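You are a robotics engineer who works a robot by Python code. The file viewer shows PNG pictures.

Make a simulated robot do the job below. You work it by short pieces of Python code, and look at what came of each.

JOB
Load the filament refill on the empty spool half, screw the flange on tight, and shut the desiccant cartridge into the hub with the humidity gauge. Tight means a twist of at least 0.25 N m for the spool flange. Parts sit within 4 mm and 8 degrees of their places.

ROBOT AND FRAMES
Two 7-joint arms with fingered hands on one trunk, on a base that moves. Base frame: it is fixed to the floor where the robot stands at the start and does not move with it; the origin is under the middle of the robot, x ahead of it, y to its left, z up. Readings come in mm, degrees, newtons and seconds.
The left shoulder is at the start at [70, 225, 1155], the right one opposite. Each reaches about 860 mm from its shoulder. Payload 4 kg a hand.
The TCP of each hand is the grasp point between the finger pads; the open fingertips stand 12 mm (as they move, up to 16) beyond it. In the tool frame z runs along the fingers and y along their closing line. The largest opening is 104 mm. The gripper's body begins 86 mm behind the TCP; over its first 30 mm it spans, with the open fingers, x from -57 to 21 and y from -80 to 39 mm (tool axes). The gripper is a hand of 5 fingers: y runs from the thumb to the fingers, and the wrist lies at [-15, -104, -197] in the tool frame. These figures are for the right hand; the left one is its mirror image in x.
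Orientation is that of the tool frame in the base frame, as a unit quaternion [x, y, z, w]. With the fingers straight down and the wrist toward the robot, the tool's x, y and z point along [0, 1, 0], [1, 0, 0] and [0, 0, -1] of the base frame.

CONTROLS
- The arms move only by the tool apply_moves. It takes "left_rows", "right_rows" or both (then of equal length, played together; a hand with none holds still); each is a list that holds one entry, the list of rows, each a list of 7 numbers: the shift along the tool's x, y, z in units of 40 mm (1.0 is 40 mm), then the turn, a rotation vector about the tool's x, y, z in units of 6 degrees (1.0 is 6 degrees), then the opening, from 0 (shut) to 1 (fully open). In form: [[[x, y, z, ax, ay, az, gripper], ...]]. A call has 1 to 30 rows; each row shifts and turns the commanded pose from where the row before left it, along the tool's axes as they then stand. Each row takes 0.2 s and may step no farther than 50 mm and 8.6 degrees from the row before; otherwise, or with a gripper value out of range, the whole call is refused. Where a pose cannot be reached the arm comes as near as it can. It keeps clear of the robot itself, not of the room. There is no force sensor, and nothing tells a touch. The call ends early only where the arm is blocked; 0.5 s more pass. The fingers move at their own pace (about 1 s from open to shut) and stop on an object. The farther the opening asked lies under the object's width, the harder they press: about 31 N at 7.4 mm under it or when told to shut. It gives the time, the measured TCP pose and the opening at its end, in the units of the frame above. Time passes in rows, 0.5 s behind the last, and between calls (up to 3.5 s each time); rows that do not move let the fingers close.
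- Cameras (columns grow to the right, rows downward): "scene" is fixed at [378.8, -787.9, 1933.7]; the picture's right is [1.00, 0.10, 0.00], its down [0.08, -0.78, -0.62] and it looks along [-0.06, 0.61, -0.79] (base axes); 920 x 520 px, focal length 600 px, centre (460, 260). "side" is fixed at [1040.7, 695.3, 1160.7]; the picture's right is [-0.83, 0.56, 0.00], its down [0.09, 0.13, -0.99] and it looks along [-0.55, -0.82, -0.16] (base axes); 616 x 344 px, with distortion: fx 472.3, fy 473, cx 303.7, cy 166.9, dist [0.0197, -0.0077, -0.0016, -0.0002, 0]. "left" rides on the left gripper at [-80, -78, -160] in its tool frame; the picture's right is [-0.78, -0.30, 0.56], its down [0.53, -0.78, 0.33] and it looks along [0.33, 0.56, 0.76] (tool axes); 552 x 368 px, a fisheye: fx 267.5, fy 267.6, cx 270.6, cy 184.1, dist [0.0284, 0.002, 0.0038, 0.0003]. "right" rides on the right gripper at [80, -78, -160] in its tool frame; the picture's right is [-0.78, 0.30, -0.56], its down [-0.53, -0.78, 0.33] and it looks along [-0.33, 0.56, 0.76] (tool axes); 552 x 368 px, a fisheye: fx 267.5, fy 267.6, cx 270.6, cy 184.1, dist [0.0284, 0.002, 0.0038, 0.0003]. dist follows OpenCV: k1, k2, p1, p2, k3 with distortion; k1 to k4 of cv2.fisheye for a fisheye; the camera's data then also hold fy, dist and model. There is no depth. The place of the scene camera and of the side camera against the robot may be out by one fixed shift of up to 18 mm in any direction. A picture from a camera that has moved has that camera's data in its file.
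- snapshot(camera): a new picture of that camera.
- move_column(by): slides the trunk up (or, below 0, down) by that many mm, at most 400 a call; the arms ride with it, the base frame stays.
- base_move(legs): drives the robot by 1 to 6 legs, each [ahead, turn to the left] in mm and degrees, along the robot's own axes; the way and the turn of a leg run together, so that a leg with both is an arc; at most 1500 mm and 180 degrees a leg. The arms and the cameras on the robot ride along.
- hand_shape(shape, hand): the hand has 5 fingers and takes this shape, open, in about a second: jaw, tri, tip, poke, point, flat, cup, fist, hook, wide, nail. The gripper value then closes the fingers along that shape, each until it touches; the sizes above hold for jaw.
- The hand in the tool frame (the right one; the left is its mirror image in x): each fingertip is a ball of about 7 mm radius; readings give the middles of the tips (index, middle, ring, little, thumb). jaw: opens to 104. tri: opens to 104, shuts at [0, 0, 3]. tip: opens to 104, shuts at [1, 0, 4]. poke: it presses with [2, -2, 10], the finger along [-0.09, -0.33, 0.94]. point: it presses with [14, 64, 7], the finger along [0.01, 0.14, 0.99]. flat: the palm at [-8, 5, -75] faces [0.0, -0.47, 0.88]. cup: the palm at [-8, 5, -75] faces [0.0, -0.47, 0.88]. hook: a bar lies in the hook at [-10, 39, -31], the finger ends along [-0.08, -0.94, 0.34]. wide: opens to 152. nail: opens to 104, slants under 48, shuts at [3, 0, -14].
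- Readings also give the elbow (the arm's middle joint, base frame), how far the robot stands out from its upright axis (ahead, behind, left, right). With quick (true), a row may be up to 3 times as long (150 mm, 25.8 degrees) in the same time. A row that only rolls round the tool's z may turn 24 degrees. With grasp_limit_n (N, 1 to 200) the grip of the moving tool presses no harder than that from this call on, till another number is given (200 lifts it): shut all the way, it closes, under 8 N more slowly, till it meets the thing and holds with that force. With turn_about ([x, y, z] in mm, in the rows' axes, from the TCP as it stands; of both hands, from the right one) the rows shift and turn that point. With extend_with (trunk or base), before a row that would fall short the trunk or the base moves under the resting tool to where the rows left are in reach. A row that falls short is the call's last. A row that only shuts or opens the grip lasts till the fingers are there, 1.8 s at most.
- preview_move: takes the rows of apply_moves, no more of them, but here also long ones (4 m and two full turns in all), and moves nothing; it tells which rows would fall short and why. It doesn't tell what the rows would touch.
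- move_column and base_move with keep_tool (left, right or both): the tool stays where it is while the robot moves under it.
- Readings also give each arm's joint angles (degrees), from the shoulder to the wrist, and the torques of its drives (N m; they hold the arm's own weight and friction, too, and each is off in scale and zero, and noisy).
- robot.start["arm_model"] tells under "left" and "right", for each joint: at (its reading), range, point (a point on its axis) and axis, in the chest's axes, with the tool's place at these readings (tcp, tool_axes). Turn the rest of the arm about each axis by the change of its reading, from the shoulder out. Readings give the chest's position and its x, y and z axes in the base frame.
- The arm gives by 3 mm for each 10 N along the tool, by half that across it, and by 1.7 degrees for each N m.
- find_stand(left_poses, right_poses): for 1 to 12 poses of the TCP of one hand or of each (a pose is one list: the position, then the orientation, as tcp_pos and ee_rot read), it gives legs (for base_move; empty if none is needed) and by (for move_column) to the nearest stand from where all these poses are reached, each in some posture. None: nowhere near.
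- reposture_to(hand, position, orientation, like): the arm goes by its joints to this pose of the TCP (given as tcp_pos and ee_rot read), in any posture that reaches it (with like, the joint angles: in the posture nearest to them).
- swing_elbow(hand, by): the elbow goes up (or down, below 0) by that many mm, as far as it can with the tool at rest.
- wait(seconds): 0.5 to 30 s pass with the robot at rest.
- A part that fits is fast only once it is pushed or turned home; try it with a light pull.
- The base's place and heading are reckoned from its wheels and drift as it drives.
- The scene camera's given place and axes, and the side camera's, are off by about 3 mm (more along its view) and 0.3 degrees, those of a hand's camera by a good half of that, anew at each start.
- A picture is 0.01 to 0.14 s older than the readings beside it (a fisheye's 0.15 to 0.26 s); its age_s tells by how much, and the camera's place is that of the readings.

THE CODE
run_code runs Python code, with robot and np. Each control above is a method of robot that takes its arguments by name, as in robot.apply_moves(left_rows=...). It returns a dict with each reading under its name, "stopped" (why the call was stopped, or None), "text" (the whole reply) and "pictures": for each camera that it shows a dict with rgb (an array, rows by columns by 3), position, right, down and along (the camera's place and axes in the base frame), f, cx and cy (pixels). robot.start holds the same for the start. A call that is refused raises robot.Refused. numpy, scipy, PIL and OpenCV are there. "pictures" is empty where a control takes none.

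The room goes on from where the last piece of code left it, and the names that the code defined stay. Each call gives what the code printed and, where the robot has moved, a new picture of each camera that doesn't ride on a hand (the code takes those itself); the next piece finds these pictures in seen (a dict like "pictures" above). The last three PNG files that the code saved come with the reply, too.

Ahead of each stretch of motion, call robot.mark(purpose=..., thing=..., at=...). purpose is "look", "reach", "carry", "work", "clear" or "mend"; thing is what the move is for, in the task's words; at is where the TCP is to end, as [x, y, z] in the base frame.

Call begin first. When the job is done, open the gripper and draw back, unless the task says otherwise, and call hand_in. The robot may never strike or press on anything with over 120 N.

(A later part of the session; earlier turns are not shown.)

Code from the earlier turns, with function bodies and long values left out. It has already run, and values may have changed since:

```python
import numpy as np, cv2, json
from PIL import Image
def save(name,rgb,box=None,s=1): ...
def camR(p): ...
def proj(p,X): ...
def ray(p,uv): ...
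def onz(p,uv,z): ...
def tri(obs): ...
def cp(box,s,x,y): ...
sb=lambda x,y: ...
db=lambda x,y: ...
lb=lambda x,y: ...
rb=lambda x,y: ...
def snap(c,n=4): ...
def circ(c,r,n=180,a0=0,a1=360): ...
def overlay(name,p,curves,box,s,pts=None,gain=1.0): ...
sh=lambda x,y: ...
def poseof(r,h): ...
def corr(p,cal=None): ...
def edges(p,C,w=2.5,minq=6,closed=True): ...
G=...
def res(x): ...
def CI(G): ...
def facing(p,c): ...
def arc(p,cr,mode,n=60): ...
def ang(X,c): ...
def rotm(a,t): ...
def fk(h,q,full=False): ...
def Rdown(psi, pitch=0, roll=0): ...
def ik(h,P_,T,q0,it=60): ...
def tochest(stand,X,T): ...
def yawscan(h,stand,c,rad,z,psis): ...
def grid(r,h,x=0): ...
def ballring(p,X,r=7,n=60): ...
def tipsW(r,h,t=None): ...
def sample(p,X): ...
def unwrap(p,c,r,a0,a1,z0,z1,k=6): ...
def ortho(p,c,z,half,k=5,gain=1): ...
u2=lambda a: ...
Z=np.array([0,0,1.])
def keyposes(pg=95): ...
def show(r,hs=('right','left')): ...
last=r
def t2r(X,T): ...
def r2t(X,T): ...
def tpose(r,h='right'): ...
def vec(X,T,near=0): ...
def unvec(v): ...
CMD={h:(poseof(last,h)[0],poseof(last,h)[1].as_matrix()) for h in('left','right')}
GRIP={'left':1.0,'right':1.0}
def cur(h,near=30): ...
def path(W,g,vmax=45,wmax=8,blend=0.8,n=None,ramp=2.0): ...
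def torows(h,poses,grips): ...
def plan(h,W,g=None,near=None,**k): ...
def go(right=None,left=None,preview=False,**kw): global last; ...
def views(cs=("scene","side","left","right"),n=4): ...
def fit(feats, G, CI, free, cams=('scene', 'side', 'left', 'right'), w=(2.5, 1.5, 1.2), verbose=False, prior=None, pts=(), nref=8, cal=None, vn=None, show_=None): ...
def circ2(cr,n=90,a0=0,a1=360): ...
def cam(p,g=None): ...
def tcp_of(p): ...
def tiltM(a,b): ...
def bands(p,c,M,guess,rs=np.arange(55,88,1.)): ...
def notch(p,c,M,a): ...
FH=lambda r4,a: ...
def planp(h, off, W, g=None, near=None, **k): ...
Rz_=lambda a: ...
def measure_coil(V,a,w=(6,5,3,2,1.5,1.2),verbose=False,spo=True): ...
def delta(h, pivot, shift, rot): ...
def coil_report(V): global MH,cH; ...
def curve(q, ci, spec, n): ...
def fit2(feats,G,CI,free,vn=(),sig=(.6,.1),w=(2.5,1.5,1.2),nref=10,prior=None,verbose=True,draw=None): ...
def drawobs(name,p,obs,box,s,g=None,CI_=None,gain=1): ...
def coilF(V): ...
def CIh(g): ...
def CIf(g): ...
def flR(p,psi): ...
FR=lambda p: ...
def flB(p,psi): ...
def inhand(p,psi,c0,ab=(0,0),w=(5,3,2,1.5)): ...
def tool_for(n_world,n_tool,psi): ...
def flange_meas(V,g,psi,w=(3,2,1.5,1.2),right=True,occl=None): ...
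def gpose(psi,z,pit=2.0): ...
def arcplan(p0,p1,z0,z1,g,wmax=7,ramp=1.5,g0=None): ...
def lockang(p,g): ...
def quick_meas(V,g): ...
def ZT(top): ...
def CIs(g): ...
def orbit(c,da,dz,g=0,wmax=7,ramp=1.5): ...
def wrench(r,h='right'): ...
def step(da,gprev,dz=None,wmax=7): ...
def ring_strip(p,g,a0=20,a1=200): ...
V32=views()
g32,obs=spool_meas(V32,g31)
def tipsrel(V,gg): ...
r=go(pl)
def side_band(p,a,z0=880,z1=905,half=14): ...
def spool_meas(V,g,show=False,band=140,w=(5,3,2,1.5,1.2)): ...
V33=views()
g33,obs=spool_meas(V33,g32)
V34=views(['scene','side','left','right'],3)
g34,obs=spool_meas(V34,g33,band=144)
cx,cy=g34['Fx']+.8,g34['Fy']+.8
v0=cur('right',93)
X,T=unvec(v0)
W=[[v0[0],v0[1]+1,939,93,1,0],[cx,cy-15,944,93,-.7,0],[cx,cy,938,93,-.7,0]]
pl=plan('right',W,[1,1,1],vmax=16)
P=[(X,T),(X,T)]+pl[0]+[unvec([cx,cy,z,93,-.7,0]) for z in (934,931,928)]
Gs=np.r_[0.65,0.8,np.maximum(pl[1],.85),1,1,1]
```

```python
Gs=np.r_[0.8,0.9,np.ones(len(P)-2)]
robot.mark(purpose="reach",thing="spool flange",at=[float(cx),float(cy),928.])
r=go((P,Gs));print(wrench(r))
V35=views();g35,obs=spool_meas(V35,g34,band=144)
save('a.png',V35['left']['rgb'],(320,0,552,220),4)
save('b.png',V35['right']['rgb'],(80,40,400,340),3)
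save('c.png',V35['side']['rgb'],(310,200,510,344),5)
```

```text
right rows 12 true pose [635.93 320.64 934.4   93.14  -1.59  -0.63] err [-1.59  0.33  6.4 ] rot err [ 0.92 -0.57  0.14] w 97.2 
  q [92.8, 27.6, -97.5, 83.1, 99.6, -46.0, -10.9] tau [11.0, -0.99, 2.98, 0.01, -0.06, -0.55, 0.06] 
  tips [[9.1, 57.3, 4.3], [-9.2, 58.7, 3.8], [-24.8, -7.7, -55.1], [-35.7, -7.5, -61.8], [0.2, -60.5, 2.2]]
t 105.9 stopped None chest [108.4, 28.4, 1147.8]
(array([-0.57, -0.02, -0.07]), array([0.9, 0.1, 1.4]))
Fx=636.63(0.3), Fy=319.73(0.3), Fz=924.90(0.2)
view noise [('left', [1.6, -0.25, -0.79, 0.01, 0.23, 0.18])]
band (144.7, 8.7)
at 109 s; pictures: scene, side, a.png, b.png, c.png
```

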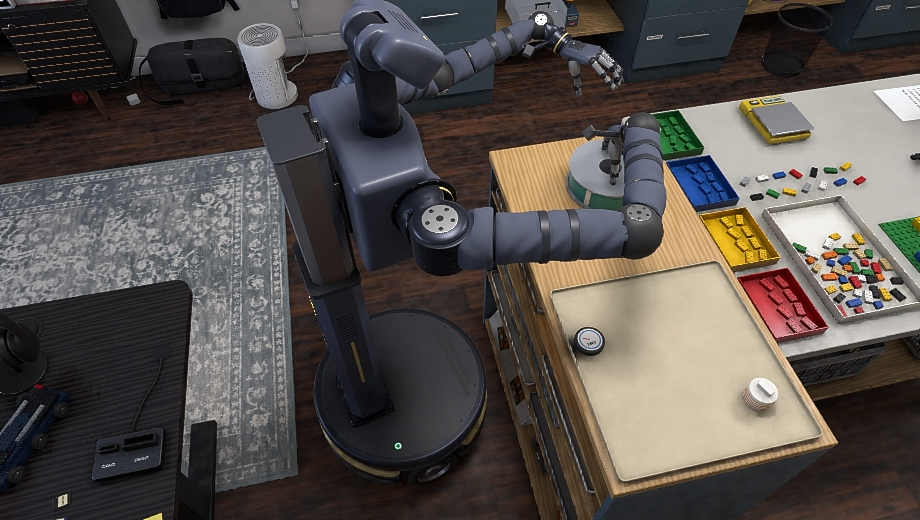

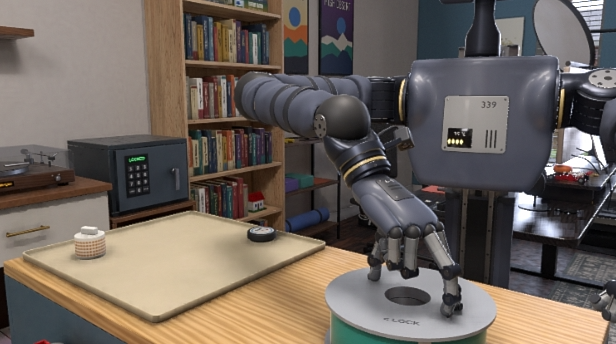

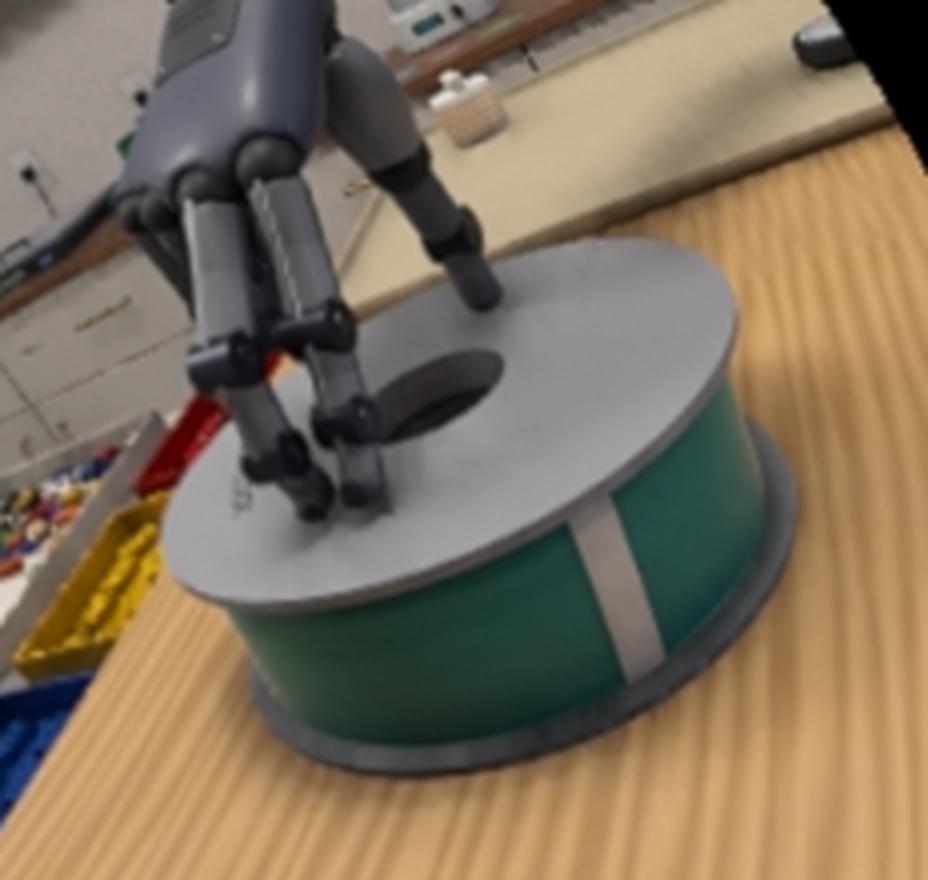

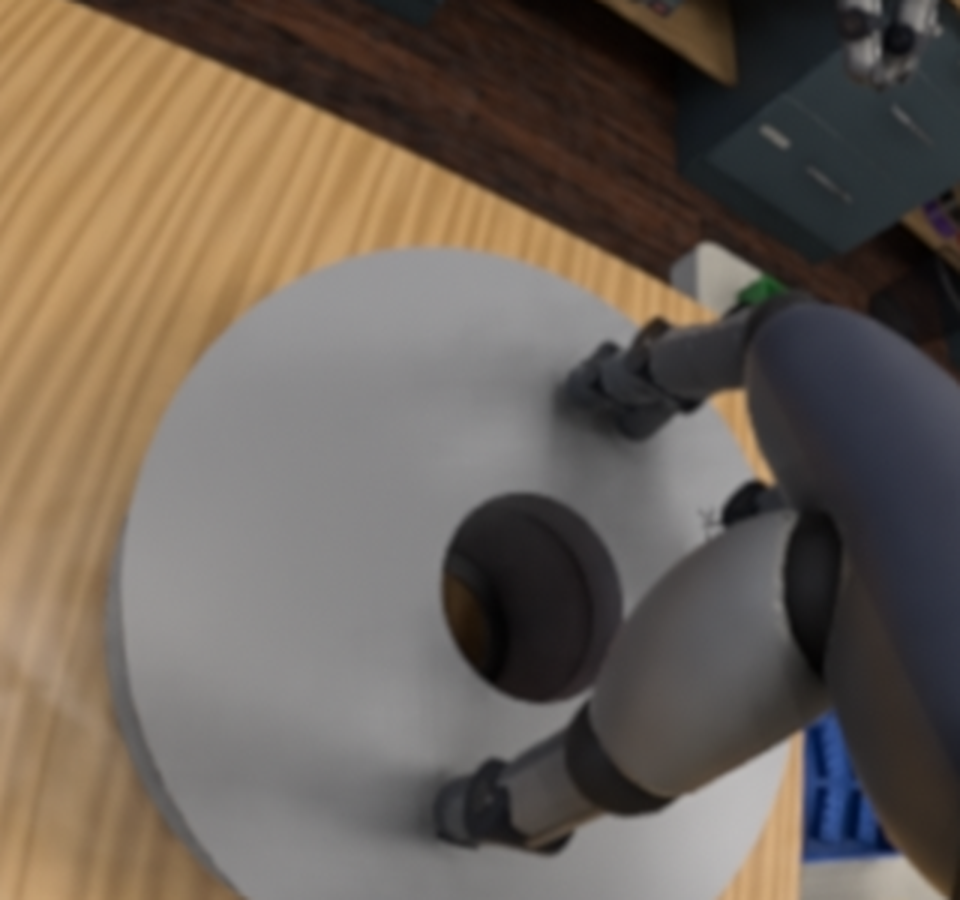

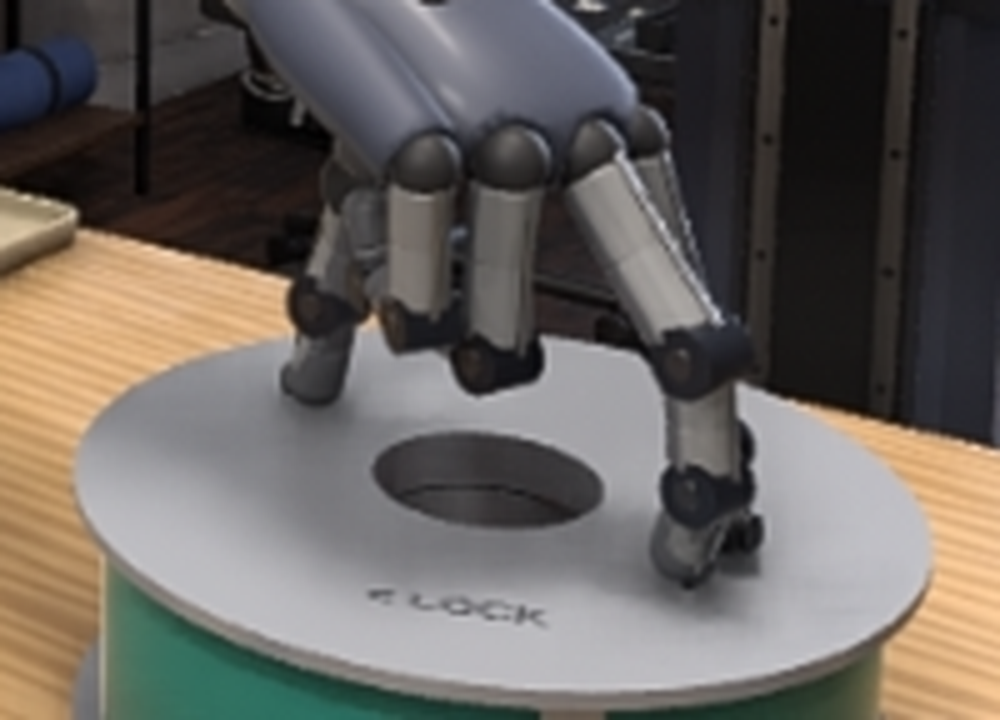

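```python
def marks(V,g):
    q=cam(V['side'])
    A=np.arange(-30,110,.1);Ar=np.radians(A)
    Aa,Rr=np.meshgrid(Ar,np.arange(60,80,.5));top=sample(q,np.stack([g['Fx']+Rr*np.cos(Aa),g['Fy']+Rr*np.sin(Aa),np.full(Aa.shape,g['Fz'])],-1)).mean(-1)
    Aa,Zz=np.meshgrid(Ar,np.arange(914,903,-.5));sd=sample(q,np.stack([g['Fx']+g['dx']+91.5*np.cos(Aa),g['Fy']+g['dy']+91.5*np.sin(Aa),Zz],-1))[...,0]
    return A,top,sd
def lockang(V,g,lo=-20,hi=70):
    from scipy.ndimage import gaussian_filter1d as gf, median_filter as mf
    A,top,sd=marks(V,g)
    bg=np.percentile(top,85,axis=0);d=np.clip(1-top/gf(bg,40)[None],0,1);d=np.clip(d-.08,0,1).sum(0)
    m=(A>lo)&(A<hi);c=(d*A)[m].sum()/d[m].sum()
    for _ in range(3):
        m=np.abs(A-c)<20;c=(d*A)[m].sum()/d[m].sum()
    return c
print('LOCK before',lockang(V34,g34),lockang(V35,g35))
pl=orbit((cx,cy),-10,-2,g=1,wmax=3.5,ramp=1)
robot.mark(purpose="work",thing="spool flange",at=[float(x) for x in pl[0][-1][0]])
r=go(pl);print('wrist moment',wrench(r))
V36=views();g36,obs=spool_meas(V36,g35,band=140)
print('LOCK',lockang(V36,g36))
Image.fromarray(np.vstack([ring_strip(V['side'],g,-30,130) for V,g in ((V35,g35),(V36,g36))])).save('a.png')
save('c.png',V36['side']['rgb'],(310,200,510,344),5)
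```

```text
LOCK before 39.10235649838752 35.139904484706655
right rows 4 true pose [633.75 322.36 934.2   83.74  -1.5   -0.27] err [-3.79  2.03  8.2 ] rot err [ 0.77 -0.35  0.74] w 92.1 
  q [95.3, 27.7, -101.0, 87.1, 90.4, -43.4, 7.1] tau [10.05, -0.71, 1.39, -0.86, -0.09, -0.74, 0.26] 
  tips [[9.1, 57.3, 4.3], [-8.0, 59.1, 3.9], [-24.8, -7.7, -55.1], [-35.7, -7.5, -61.8], [-0.8, -58.1, 1.1]]
t 110.0 stopped None chest [107.9, 28.4, 1147.7]
wrist moment (array([-0.7 , -0.15, -0.52]), array([0.9, 0.1, 1.4]))
Fx=636.64(0.3), Fy=320.04(0.3), Fz=924.91(0.2)
view noise [('left', [1.24, 0.01, -0.88, -0.03, 0.21, 0.19])]
band (144.2, 8.7)
LOCK 29.9692466119753
at 113 s; pictures: scene, side, a.png, c.png
```

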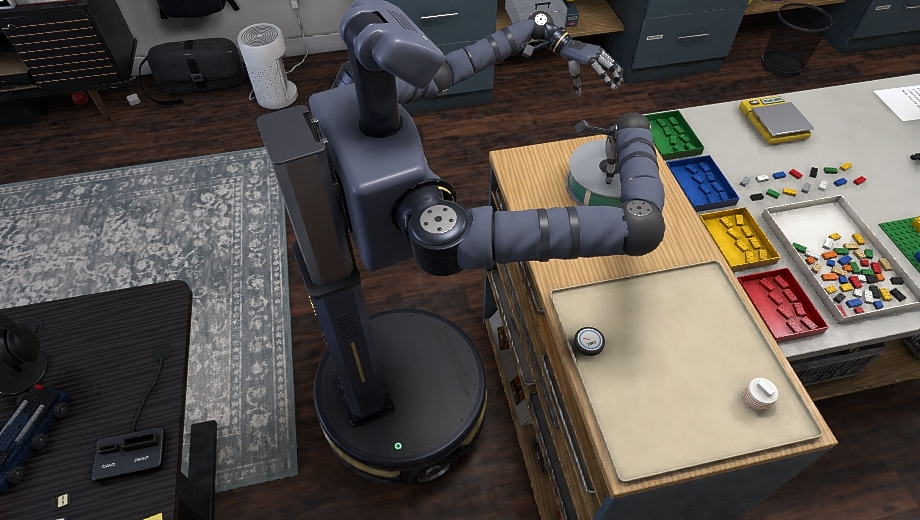

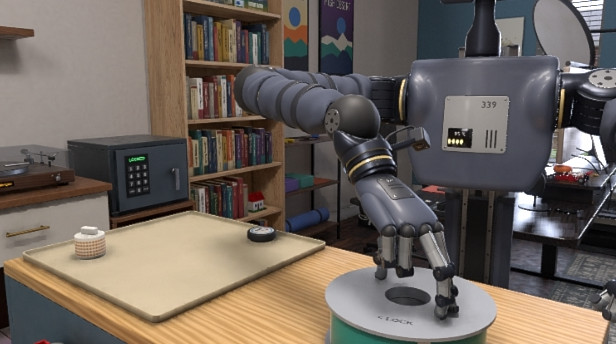

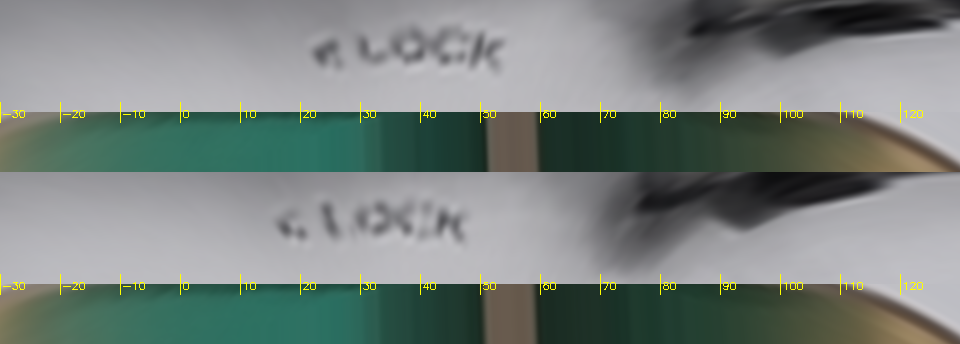

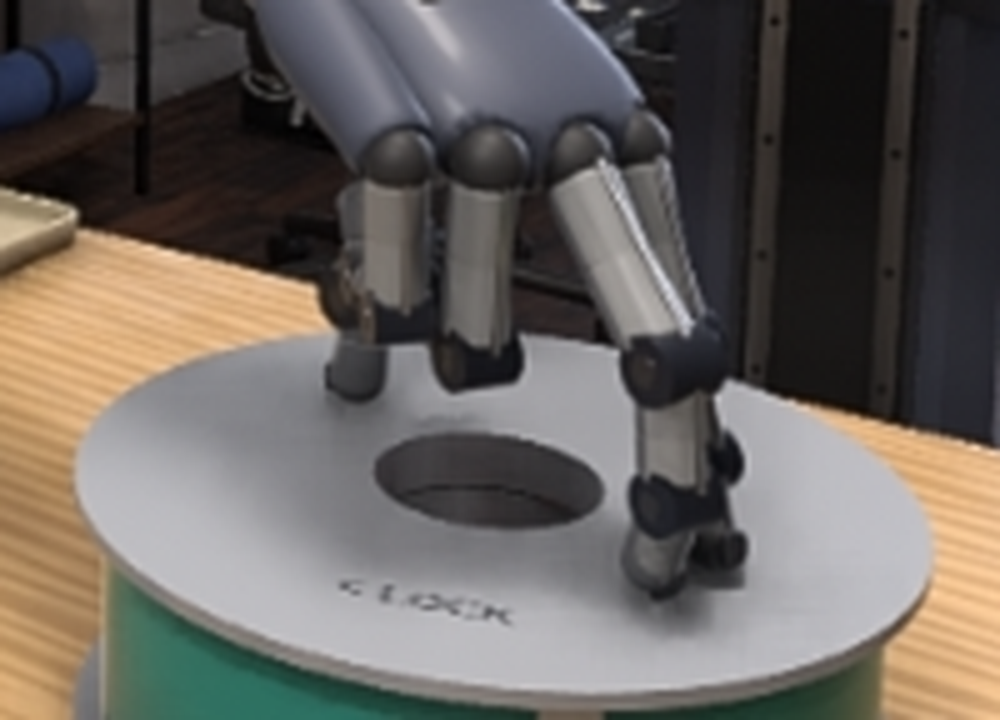

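```python
pl=orbit((cx,cy),-10,-.5,g=1,wmax=3.5,ramp=1)
robot.mark(purpose="work",thing="spool flange",at=[float(x) for x in pl[0][-1][0]])
r=go(pl);print('wrist moment',wrench(r))
V37=views();g37,obs=spool_meas(V37,g36,band=140)
print('LOCK',lockang(V37,g37))
Image.fromarray(np.vstack([ring_strip(V['side'],g,-30,130) for V,g in ((V35,g35),(V36,g36),(V37,g37))])).save('a.png')
save('c.png',V37['side']['rgb'],(310,200,510,344),5)
```

```text
right rows 4 true pose [637.36 322.72 935.2   74.18  -1.71  -0.7 ] err [-0.19  2.43  9.7 ] rot err [ 0.78 -0.95  1.18] w 92.0 
  q [96.9, 27.3, -104.0, 90.3, 79.5, -43.2, 25.9] tau [9.23, -1.57, 1.14, 0.4, 0.66, -0.91, 0.55] 
  tips [[9.1, 57.3, 4.3], [-8.0, 59.1, 3.9], [-24.8, -7.7, -55.1], [-35.7, -7.5, -61.8], [-4.8, -58.3, 0.6]]
t 114.1 stopped None chest [107.8, 27.5, 1153.7]
wrist moment (array([-0.86,  0.56, -0.47]), array([0.8, 0.3, 1.4]))
Fx=636.43(0.3), Fy=320.20(0.3), Fz=924.88(0.2)
view noise [('left', [1.32, -0.43, -0.93, -0.01, 0.23, 0.19])]
band (144.0, 8.7)
LOCK 62.17512328560164
at 117 s; pictures: scene, side, a.png, c.png
```

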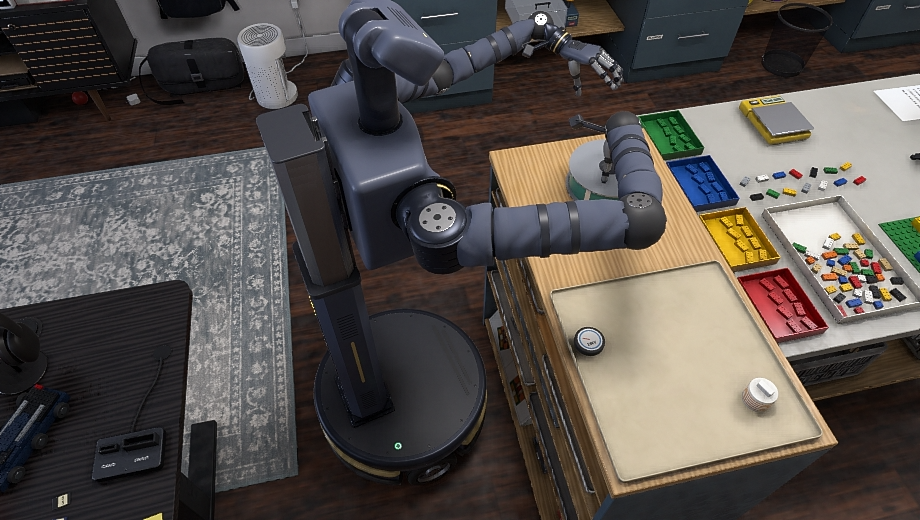

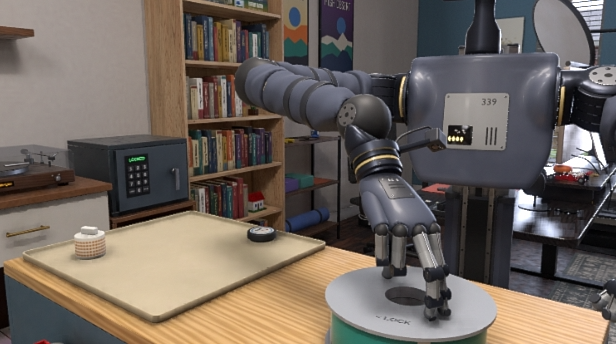

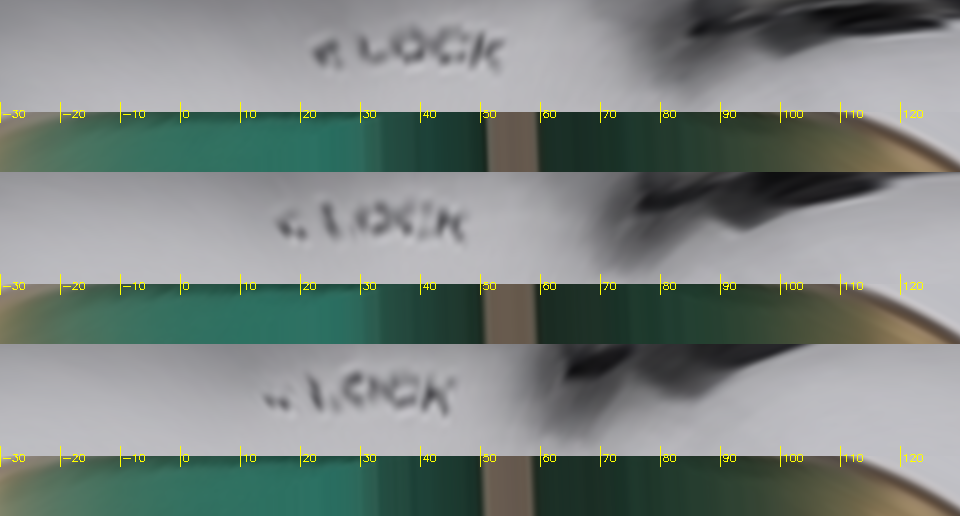

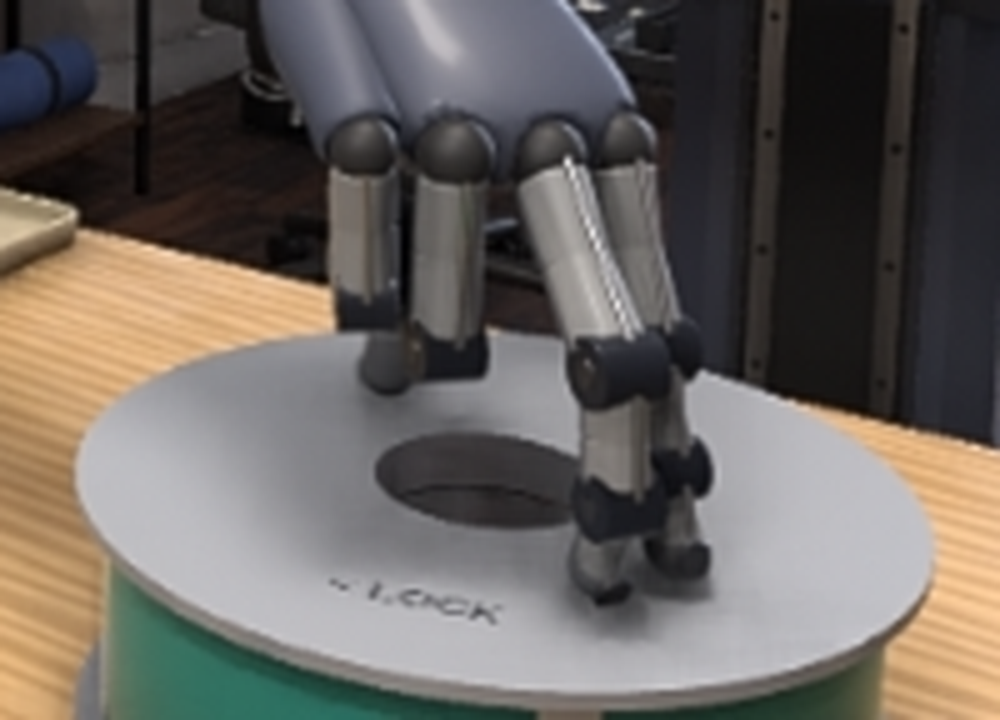

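```python
def lockshift(Va,ga,Vb,gb,lo,hi):
    from scipy.ndimage import gaussian_filter as gf
    out=[]
    A,ta,sa=marks(Va,ga);_,tb,sb=marks(Vb,gb)
    hp=lambda t:gf(t,(1.5,6))/gf(t,(8,50))-1
    ta,tb=hp(ta),hp(tb);m=np.where((A>lo)&(A<hi))[0]
    S=np.arange(-150,60);sc=[np.corrcoef(ta[:,m].ravel(),tb[:,m+s].ravel())[0,1] for s in S]
    m2=np.where((A>45)&(A<66))[0];sa,sb=np.gradient(sa.mean(0)),np.gradient(sb.mean(0))
    sc2=[np.corrcoef(sa[m2],sb[m2+s])[0,1] for s in S]
    return S[np.argmax(sc)]/10,round(max(sc),2),S[np.argmax(sc2)]/10
for V,g in((V34,g34),(V36,g36),(V37,g37)): print(lockshift(V35,g35,V,g,18,56))
r=robot.snapshot(camera='left');print([k for k in r.keys()])
print(r.get('right_joint torques'),r.get('right_tcp_pos'))
```

```text
(np.float64(-0.2), np.float64(0.95), np.float64(0.1))
(np.float64(-6.0), np.float64(0.89), np.float64(-0.4))
(np.float64(-8.2), np.float64(0.83), np.float64(-0.7))
['stopped', 'text', 'taken', 'pictures']
None None
at 119 s; pictures: none, as the robot has not moved
```

```python
X,T=unvec(cur('right',73));c_=np.array([cx,cy,0.])
P=[(Rz_(a)@(X-c_)+c_+Z*dz,Rz_(a)@T) for a,dz in((-1,-3),(-4,-3.5),(-7,-3.5),(-9,-3.5))]
robot.mark(purpose="work",thing="spool flange",at=[float(x) for x in P[-1][0]])
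r=go((P,np.ones(4)));print('wrist moment',wrench(r))
V38=views();g38,obs=spool_meas(V38,g37,band=140)
print(lockshift(V35,g35,V38,g38,18,54))
Image.fromarray(np.vstack([ring_strip(V['side'],g,-30,130) for V,g in ((V35,g35),(V37,g37),(V38,g38))])).save('a.png')
save('c.png',V38['side']['rgb'],(310,200,510,344),5)
save('b.png',V38['left']['rgb'],(320,0,552,220),4)
```

```text
right rows 4 true pose [634.45 322.26 935.3   65.11  -1.54  -0.61] err [-3.09  1.93 13.3 ] rot err [ 0.5  -0.9   1.12] w 92.7 
  q [99.9, 25.8, -106.9, 92.5, 72.8, -45.8, 42.2] tau [5.91, -1.29, -1.52, 0.4, 0.78, -1.34, 0.49] 
  tips [[9.1, 57.3, 4.3], [-6.4, 61.4, 3.1], [-24.8, -7.7, -55.1], [-35.7, -7.5, -61.8], [-5.0, -57.9, 0.6]]
t 120.5 stopped None chest [107.2, 28.4, 1147.4]
wrist moment (array([-1.29,  0.55, -0.67]), array([0.6, 0.4, 1.2]))
Fx=636.40(0.3), Fy=320.32(0.3), Fz=924.91(0.2)
view noise [('left', [1.42, -0.58, -1.04, 0.1, 0.18, 0.16])]
band (143.7, 8.7)
(np.float64(-8.5), np.float64(0.84), np.float64(-0.9))
at 123 s; pictures: scene, side, a.png, c.png, b.png
```

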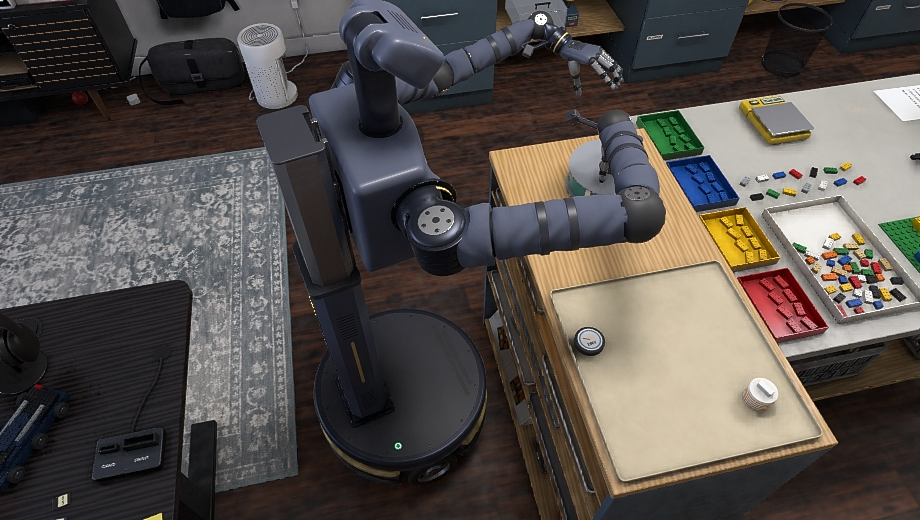

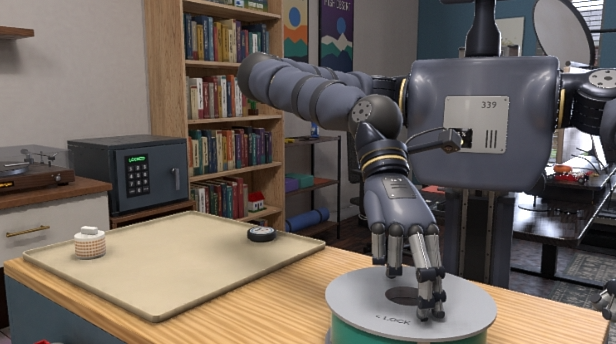

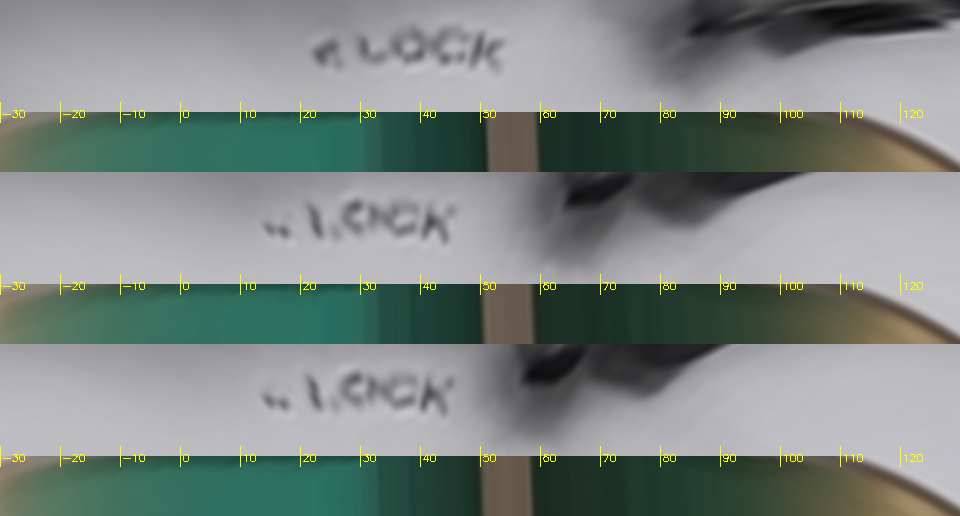

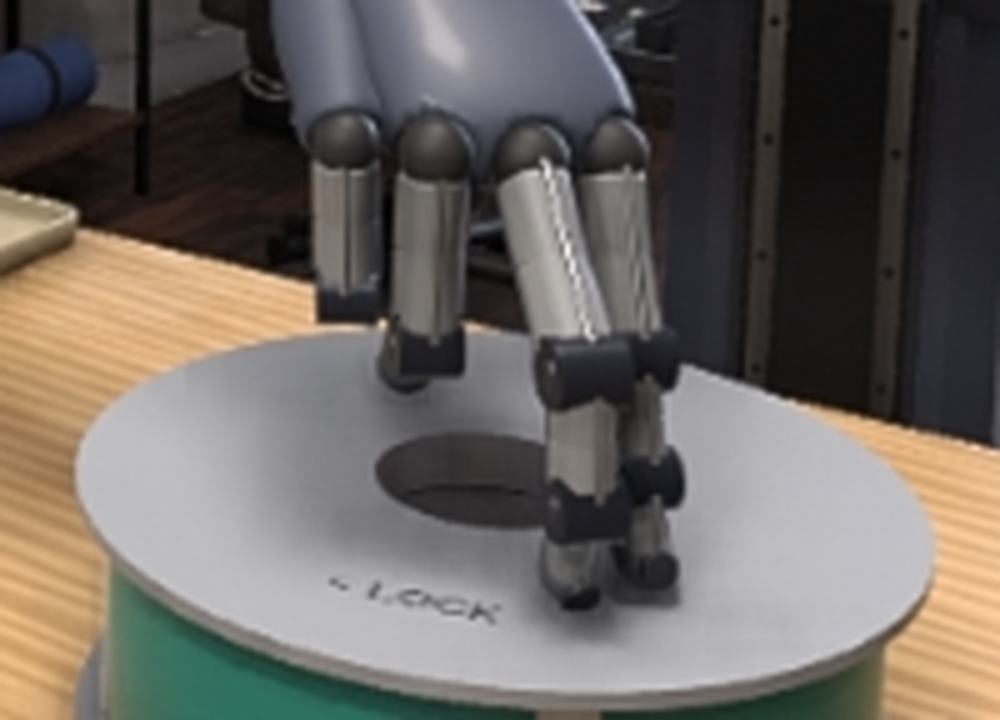

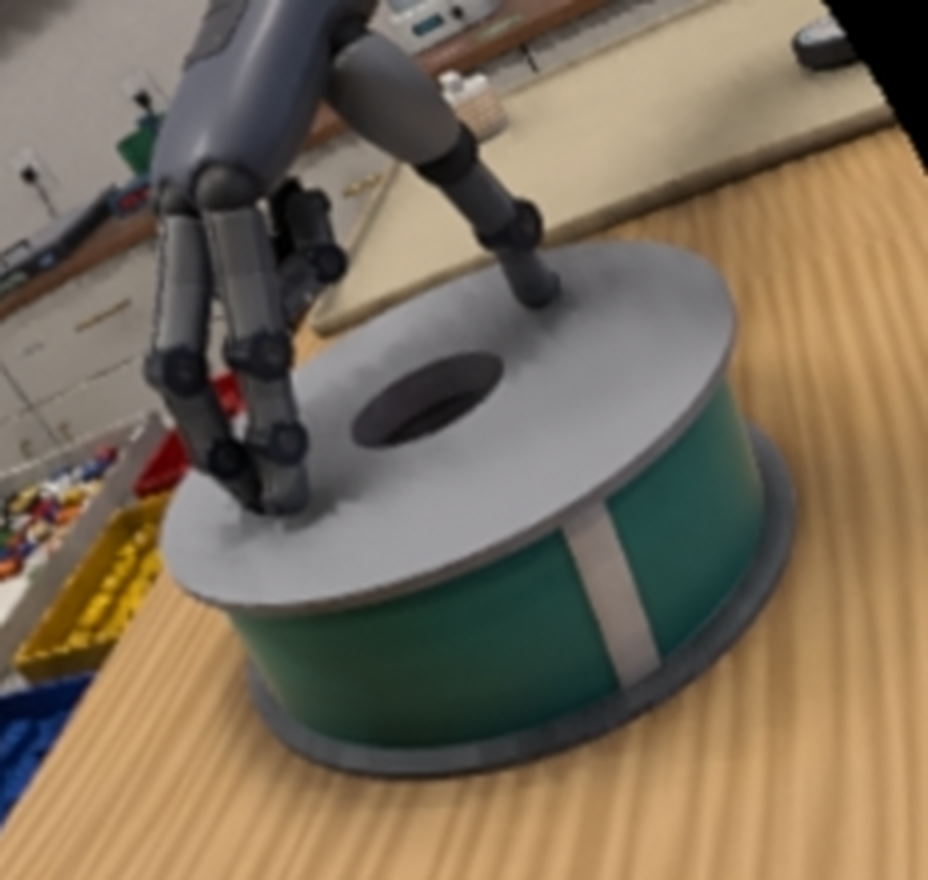

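```python
cx,cy=g38['Fx']+.8,g38['Fy']+.8
ps=64;u=np.array(u2(ps))[:2];c2=np.array([cx,cy]);e=c2-63*u
v0=cur('right',64);print(v0,e)
W=[[v0[0],v0[1],941,ps,-.7,0],[*(c2-50*u),944,ps,1,0],[*e,938,ps,2,0],[*e,925.3,ps,2,0]]
pl=plan('right',W,[1,.95,.88,.88],vmax=17)
P=pl[0]+[pl[0][-1]];Gs=np.r_[pl[1],0]
for p_,g_ in zip(P,Gs): print(vec(*p_,64),round(g_,2))
```

```text
[637.52 320.29 922.    64.    -0.7    0.  ] [609.59 264.49]
[637.52 320.29 925.98  64.    -0.7    0.  ] 1.0
[636.53 318.34 935.86  64.    -0.62   0.  ] 1.0
[631.73 308.82 941.74  64.    -0.26   0.  ] 0.99
[624.6  294.66 942.74  64.     0.29   0.  ] 0.97
[617.53 280.59 942.96  64.     0.89   0.  ] 0.95
[611.73 268.88 938.02  64.     1.63   0.  ] 0.91
[609.59 264.49 929.28  64.     2.     0.  ] 0.88
[609.59 264.49 925.3   64.     2.     0.  ] 0.88
[609.59 264.49 925.3   64.     2.     0.  ] 0.0
at 123 s; pictures: none, as the robot has not moved
```

```python
robot.mark(purpose="reach",thing="spool flange",at=[float(e[0]),float(e[1]),925.3])
r=go((P,Gs),grasp_limit_n=9);print('wrist moment',wrench(r))
V39=views();g39,obs=spool_meas(V39,g38,band=143)
print(lockshift(V35,g35,V39,g39,18,54))
tipsrel(V39,g39)
save('c.png',V39['side']['rgb'],(310,200,510,344),5)
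save('b.png',V39['right']['rgb'],(140,180,340,340),5)
save('a.png',V39['left']['rgb'],(320,0,552,220),4)
```

```text
right rows 9 true pose [607.01 264.56 925.5   63.93   1.68  -0.38] err [-2.58  0.04  0.2 ] rot err [ 0.13 -0.48 -0.06] w 67.7 
  q [100.8, 33.7, -107.5, 105.6, 69.3, -50.2, 48.2] tau [14.74, -0.51, 6.87, -0.9, -0.36, 0.3, 0.12] 
  tips [[8.3, 42.5, 3.2], [-8.0, 41.1, 3.7], [-24.9, -7.3, -60.8], [-36.2, -7.8, -66.7], [-0.2, -41.2, 2.8]]
t 127.2 stopped None chest [108.5, 28.9, 1147.4]
wrist moment (array([ 0.54, -0.33, -0.18]), array([0.5, 0.4, 1.1]))
Fx=636.35(0.3), Fy=320.17(0.3), Fz=924.94(0.2)
view noise [('left', [1.68, -0.29, -0.32, -0.03, 0.22, 0.18])]
band (143.7, 8.7)
(np.float64(-8.3), np.float64(0.84), np.float64(-0.9))
right fO_39_224 68/70 -0.01 0.10 | right fI_49_174 31/37 0.00 0.10
Fx=638.72(0.2), Fy=319.68(0.2), Fz=926.93(0.5), Fa=-0.06(0.3), Fb=0.09(0.2)
tcp [609.42 265.17 926.21  63.8    1.68  -0.3 ] in tool [-2.22 61.8  -2.52] [-0.006, -0.028, -1.0]
tips: radius [ 21.98  21.49 103.02] depth [5.33 5.8  3.26]
at 127 s; pictures: scene, side, c.png, b.png, a.png
```

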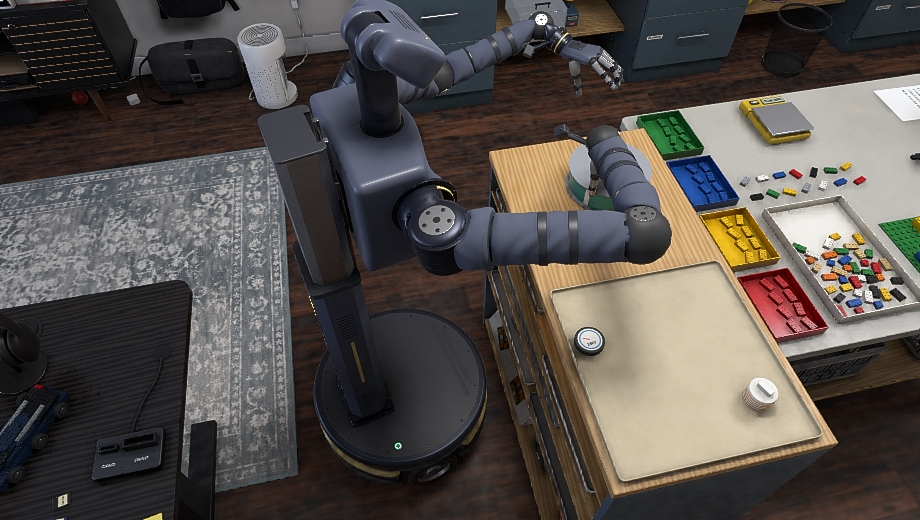

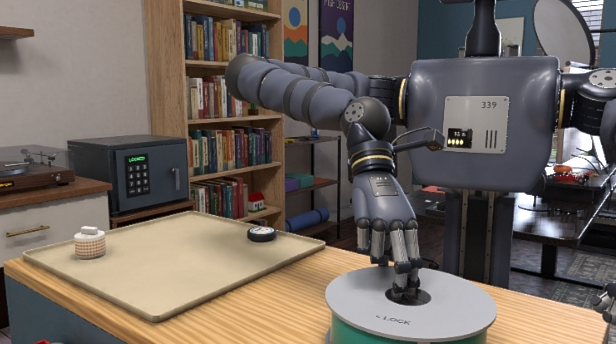

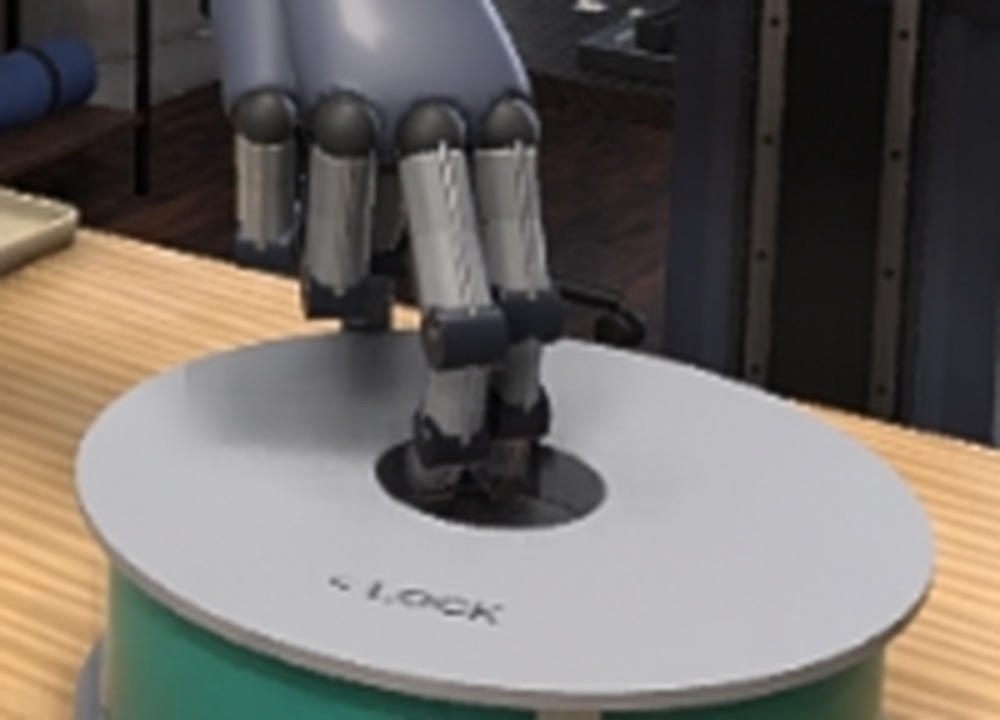

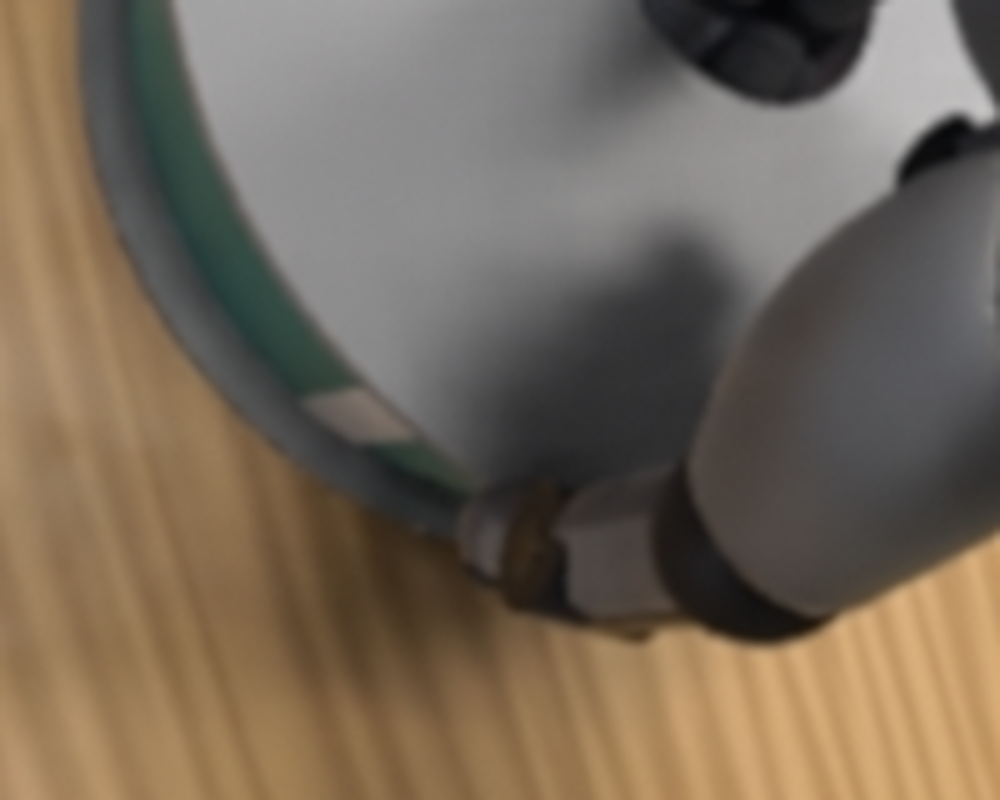

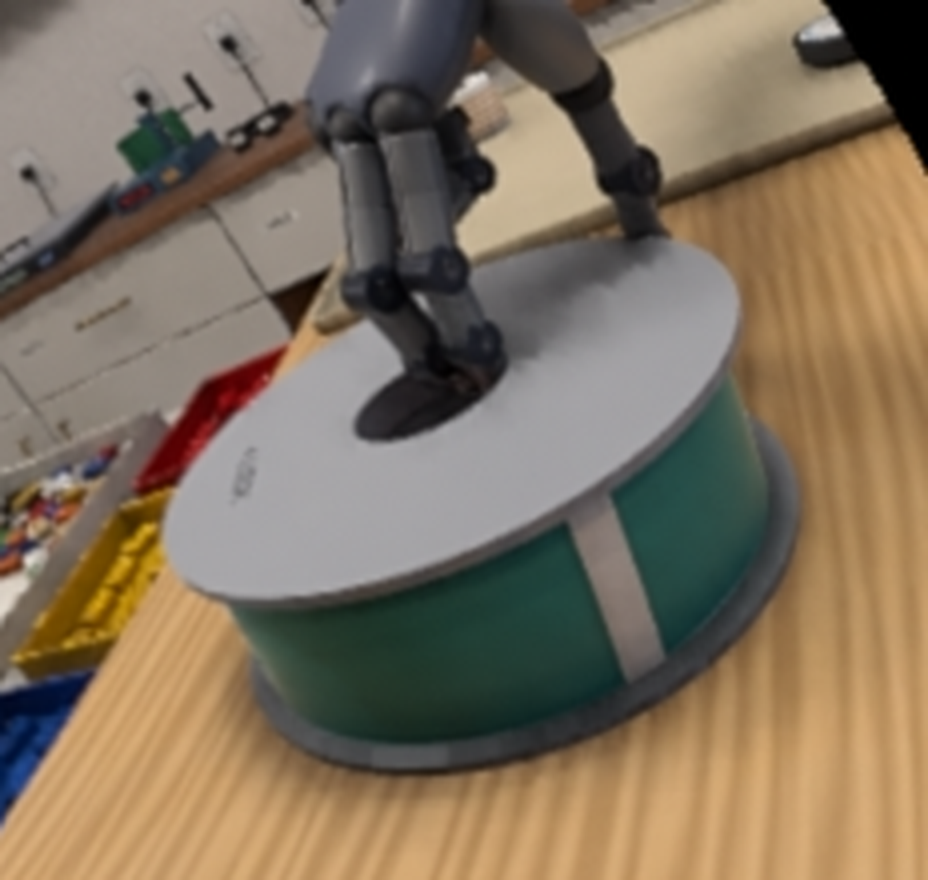

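```python
pl=orbit((cx+.5,cy-.5),-12,0,g=0,wmax=4,ramp=1)
robot.mark(purpose="work",thing="spool flange",at=[float(x) for x in pl[0][-1][0]])
r=go(pl);print('wrist moment',wrench(r))
V40=views();g40,obs=spool_meas(V40,g39,band=137)
print(lockshift(V39,g39,V40,g40,12,48))
tipsrel(V40,g40)
Image.fromarray(np.vstack([ring_strip(V['side'],g,-30,130) for V,g in ((V39,g39),(V40,g40))])).save('a.png')
save('c.png',V40['side']['rgb'],(310,200,510,344),5)
```

```text
right rows 4 true pose [596.79 271.87 924.5   52.63   1.74   0.15] err [-1.75  0.29 -0.8 ] rot err [ 0.3  -0.04  0.63] w 66.8 
  q [101.1, 30.3, -107.7, 107.7, 62.7, -57.2, 66.3] tau [14.3, -0.52, 6.92, -0.78, -0.25, 0.12, 0.38] 
  tips [[9.0, 40.6, 4.3], [-8.8, 42.2, 3.7], [-25.2, -5.2, -65.4], [-35.9, -5.8, -70.5], [-2.3, -41.2, 3.2]]
t 128.5 stopped None chest [109.9, 29.5, 1149.7]
wrist moment (array([ 0.51, -0.23, -0.37]), array([0.3, 0.5, 1. ]))
Fx=632.42(0.3), Fy=322.39(0.3), Fz=925.02(0.2)
view noise [('left', [1.68, 0.03, -0.17, -0.03, 0.18, 0.19])]
band (138.7, 8.7)
(np.float64(-5.3), np.float64(0.87), np.float64(-5.3))
right fO_28_213 69/70 0.01 0.10 | right fI_38_163 34/38 -0.00 0.10
Fx=635.11(0.2), Fy=320.57(0.2), Fz=926.31(0.5), Fa=-0.07(0.3), Fb=0.06(0.2)
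tcp [598.75 270.7  925.4   52.54   1.74   0.15] in tool [ 1.47 61.64 -2.78] [0.003, -0.029, -1.0]
tips: radius [ 22.35  21.99 102.91] depth [6.66 6.09 3.92]
at 129 s; pictures: scene, side, a.png, c.png
```

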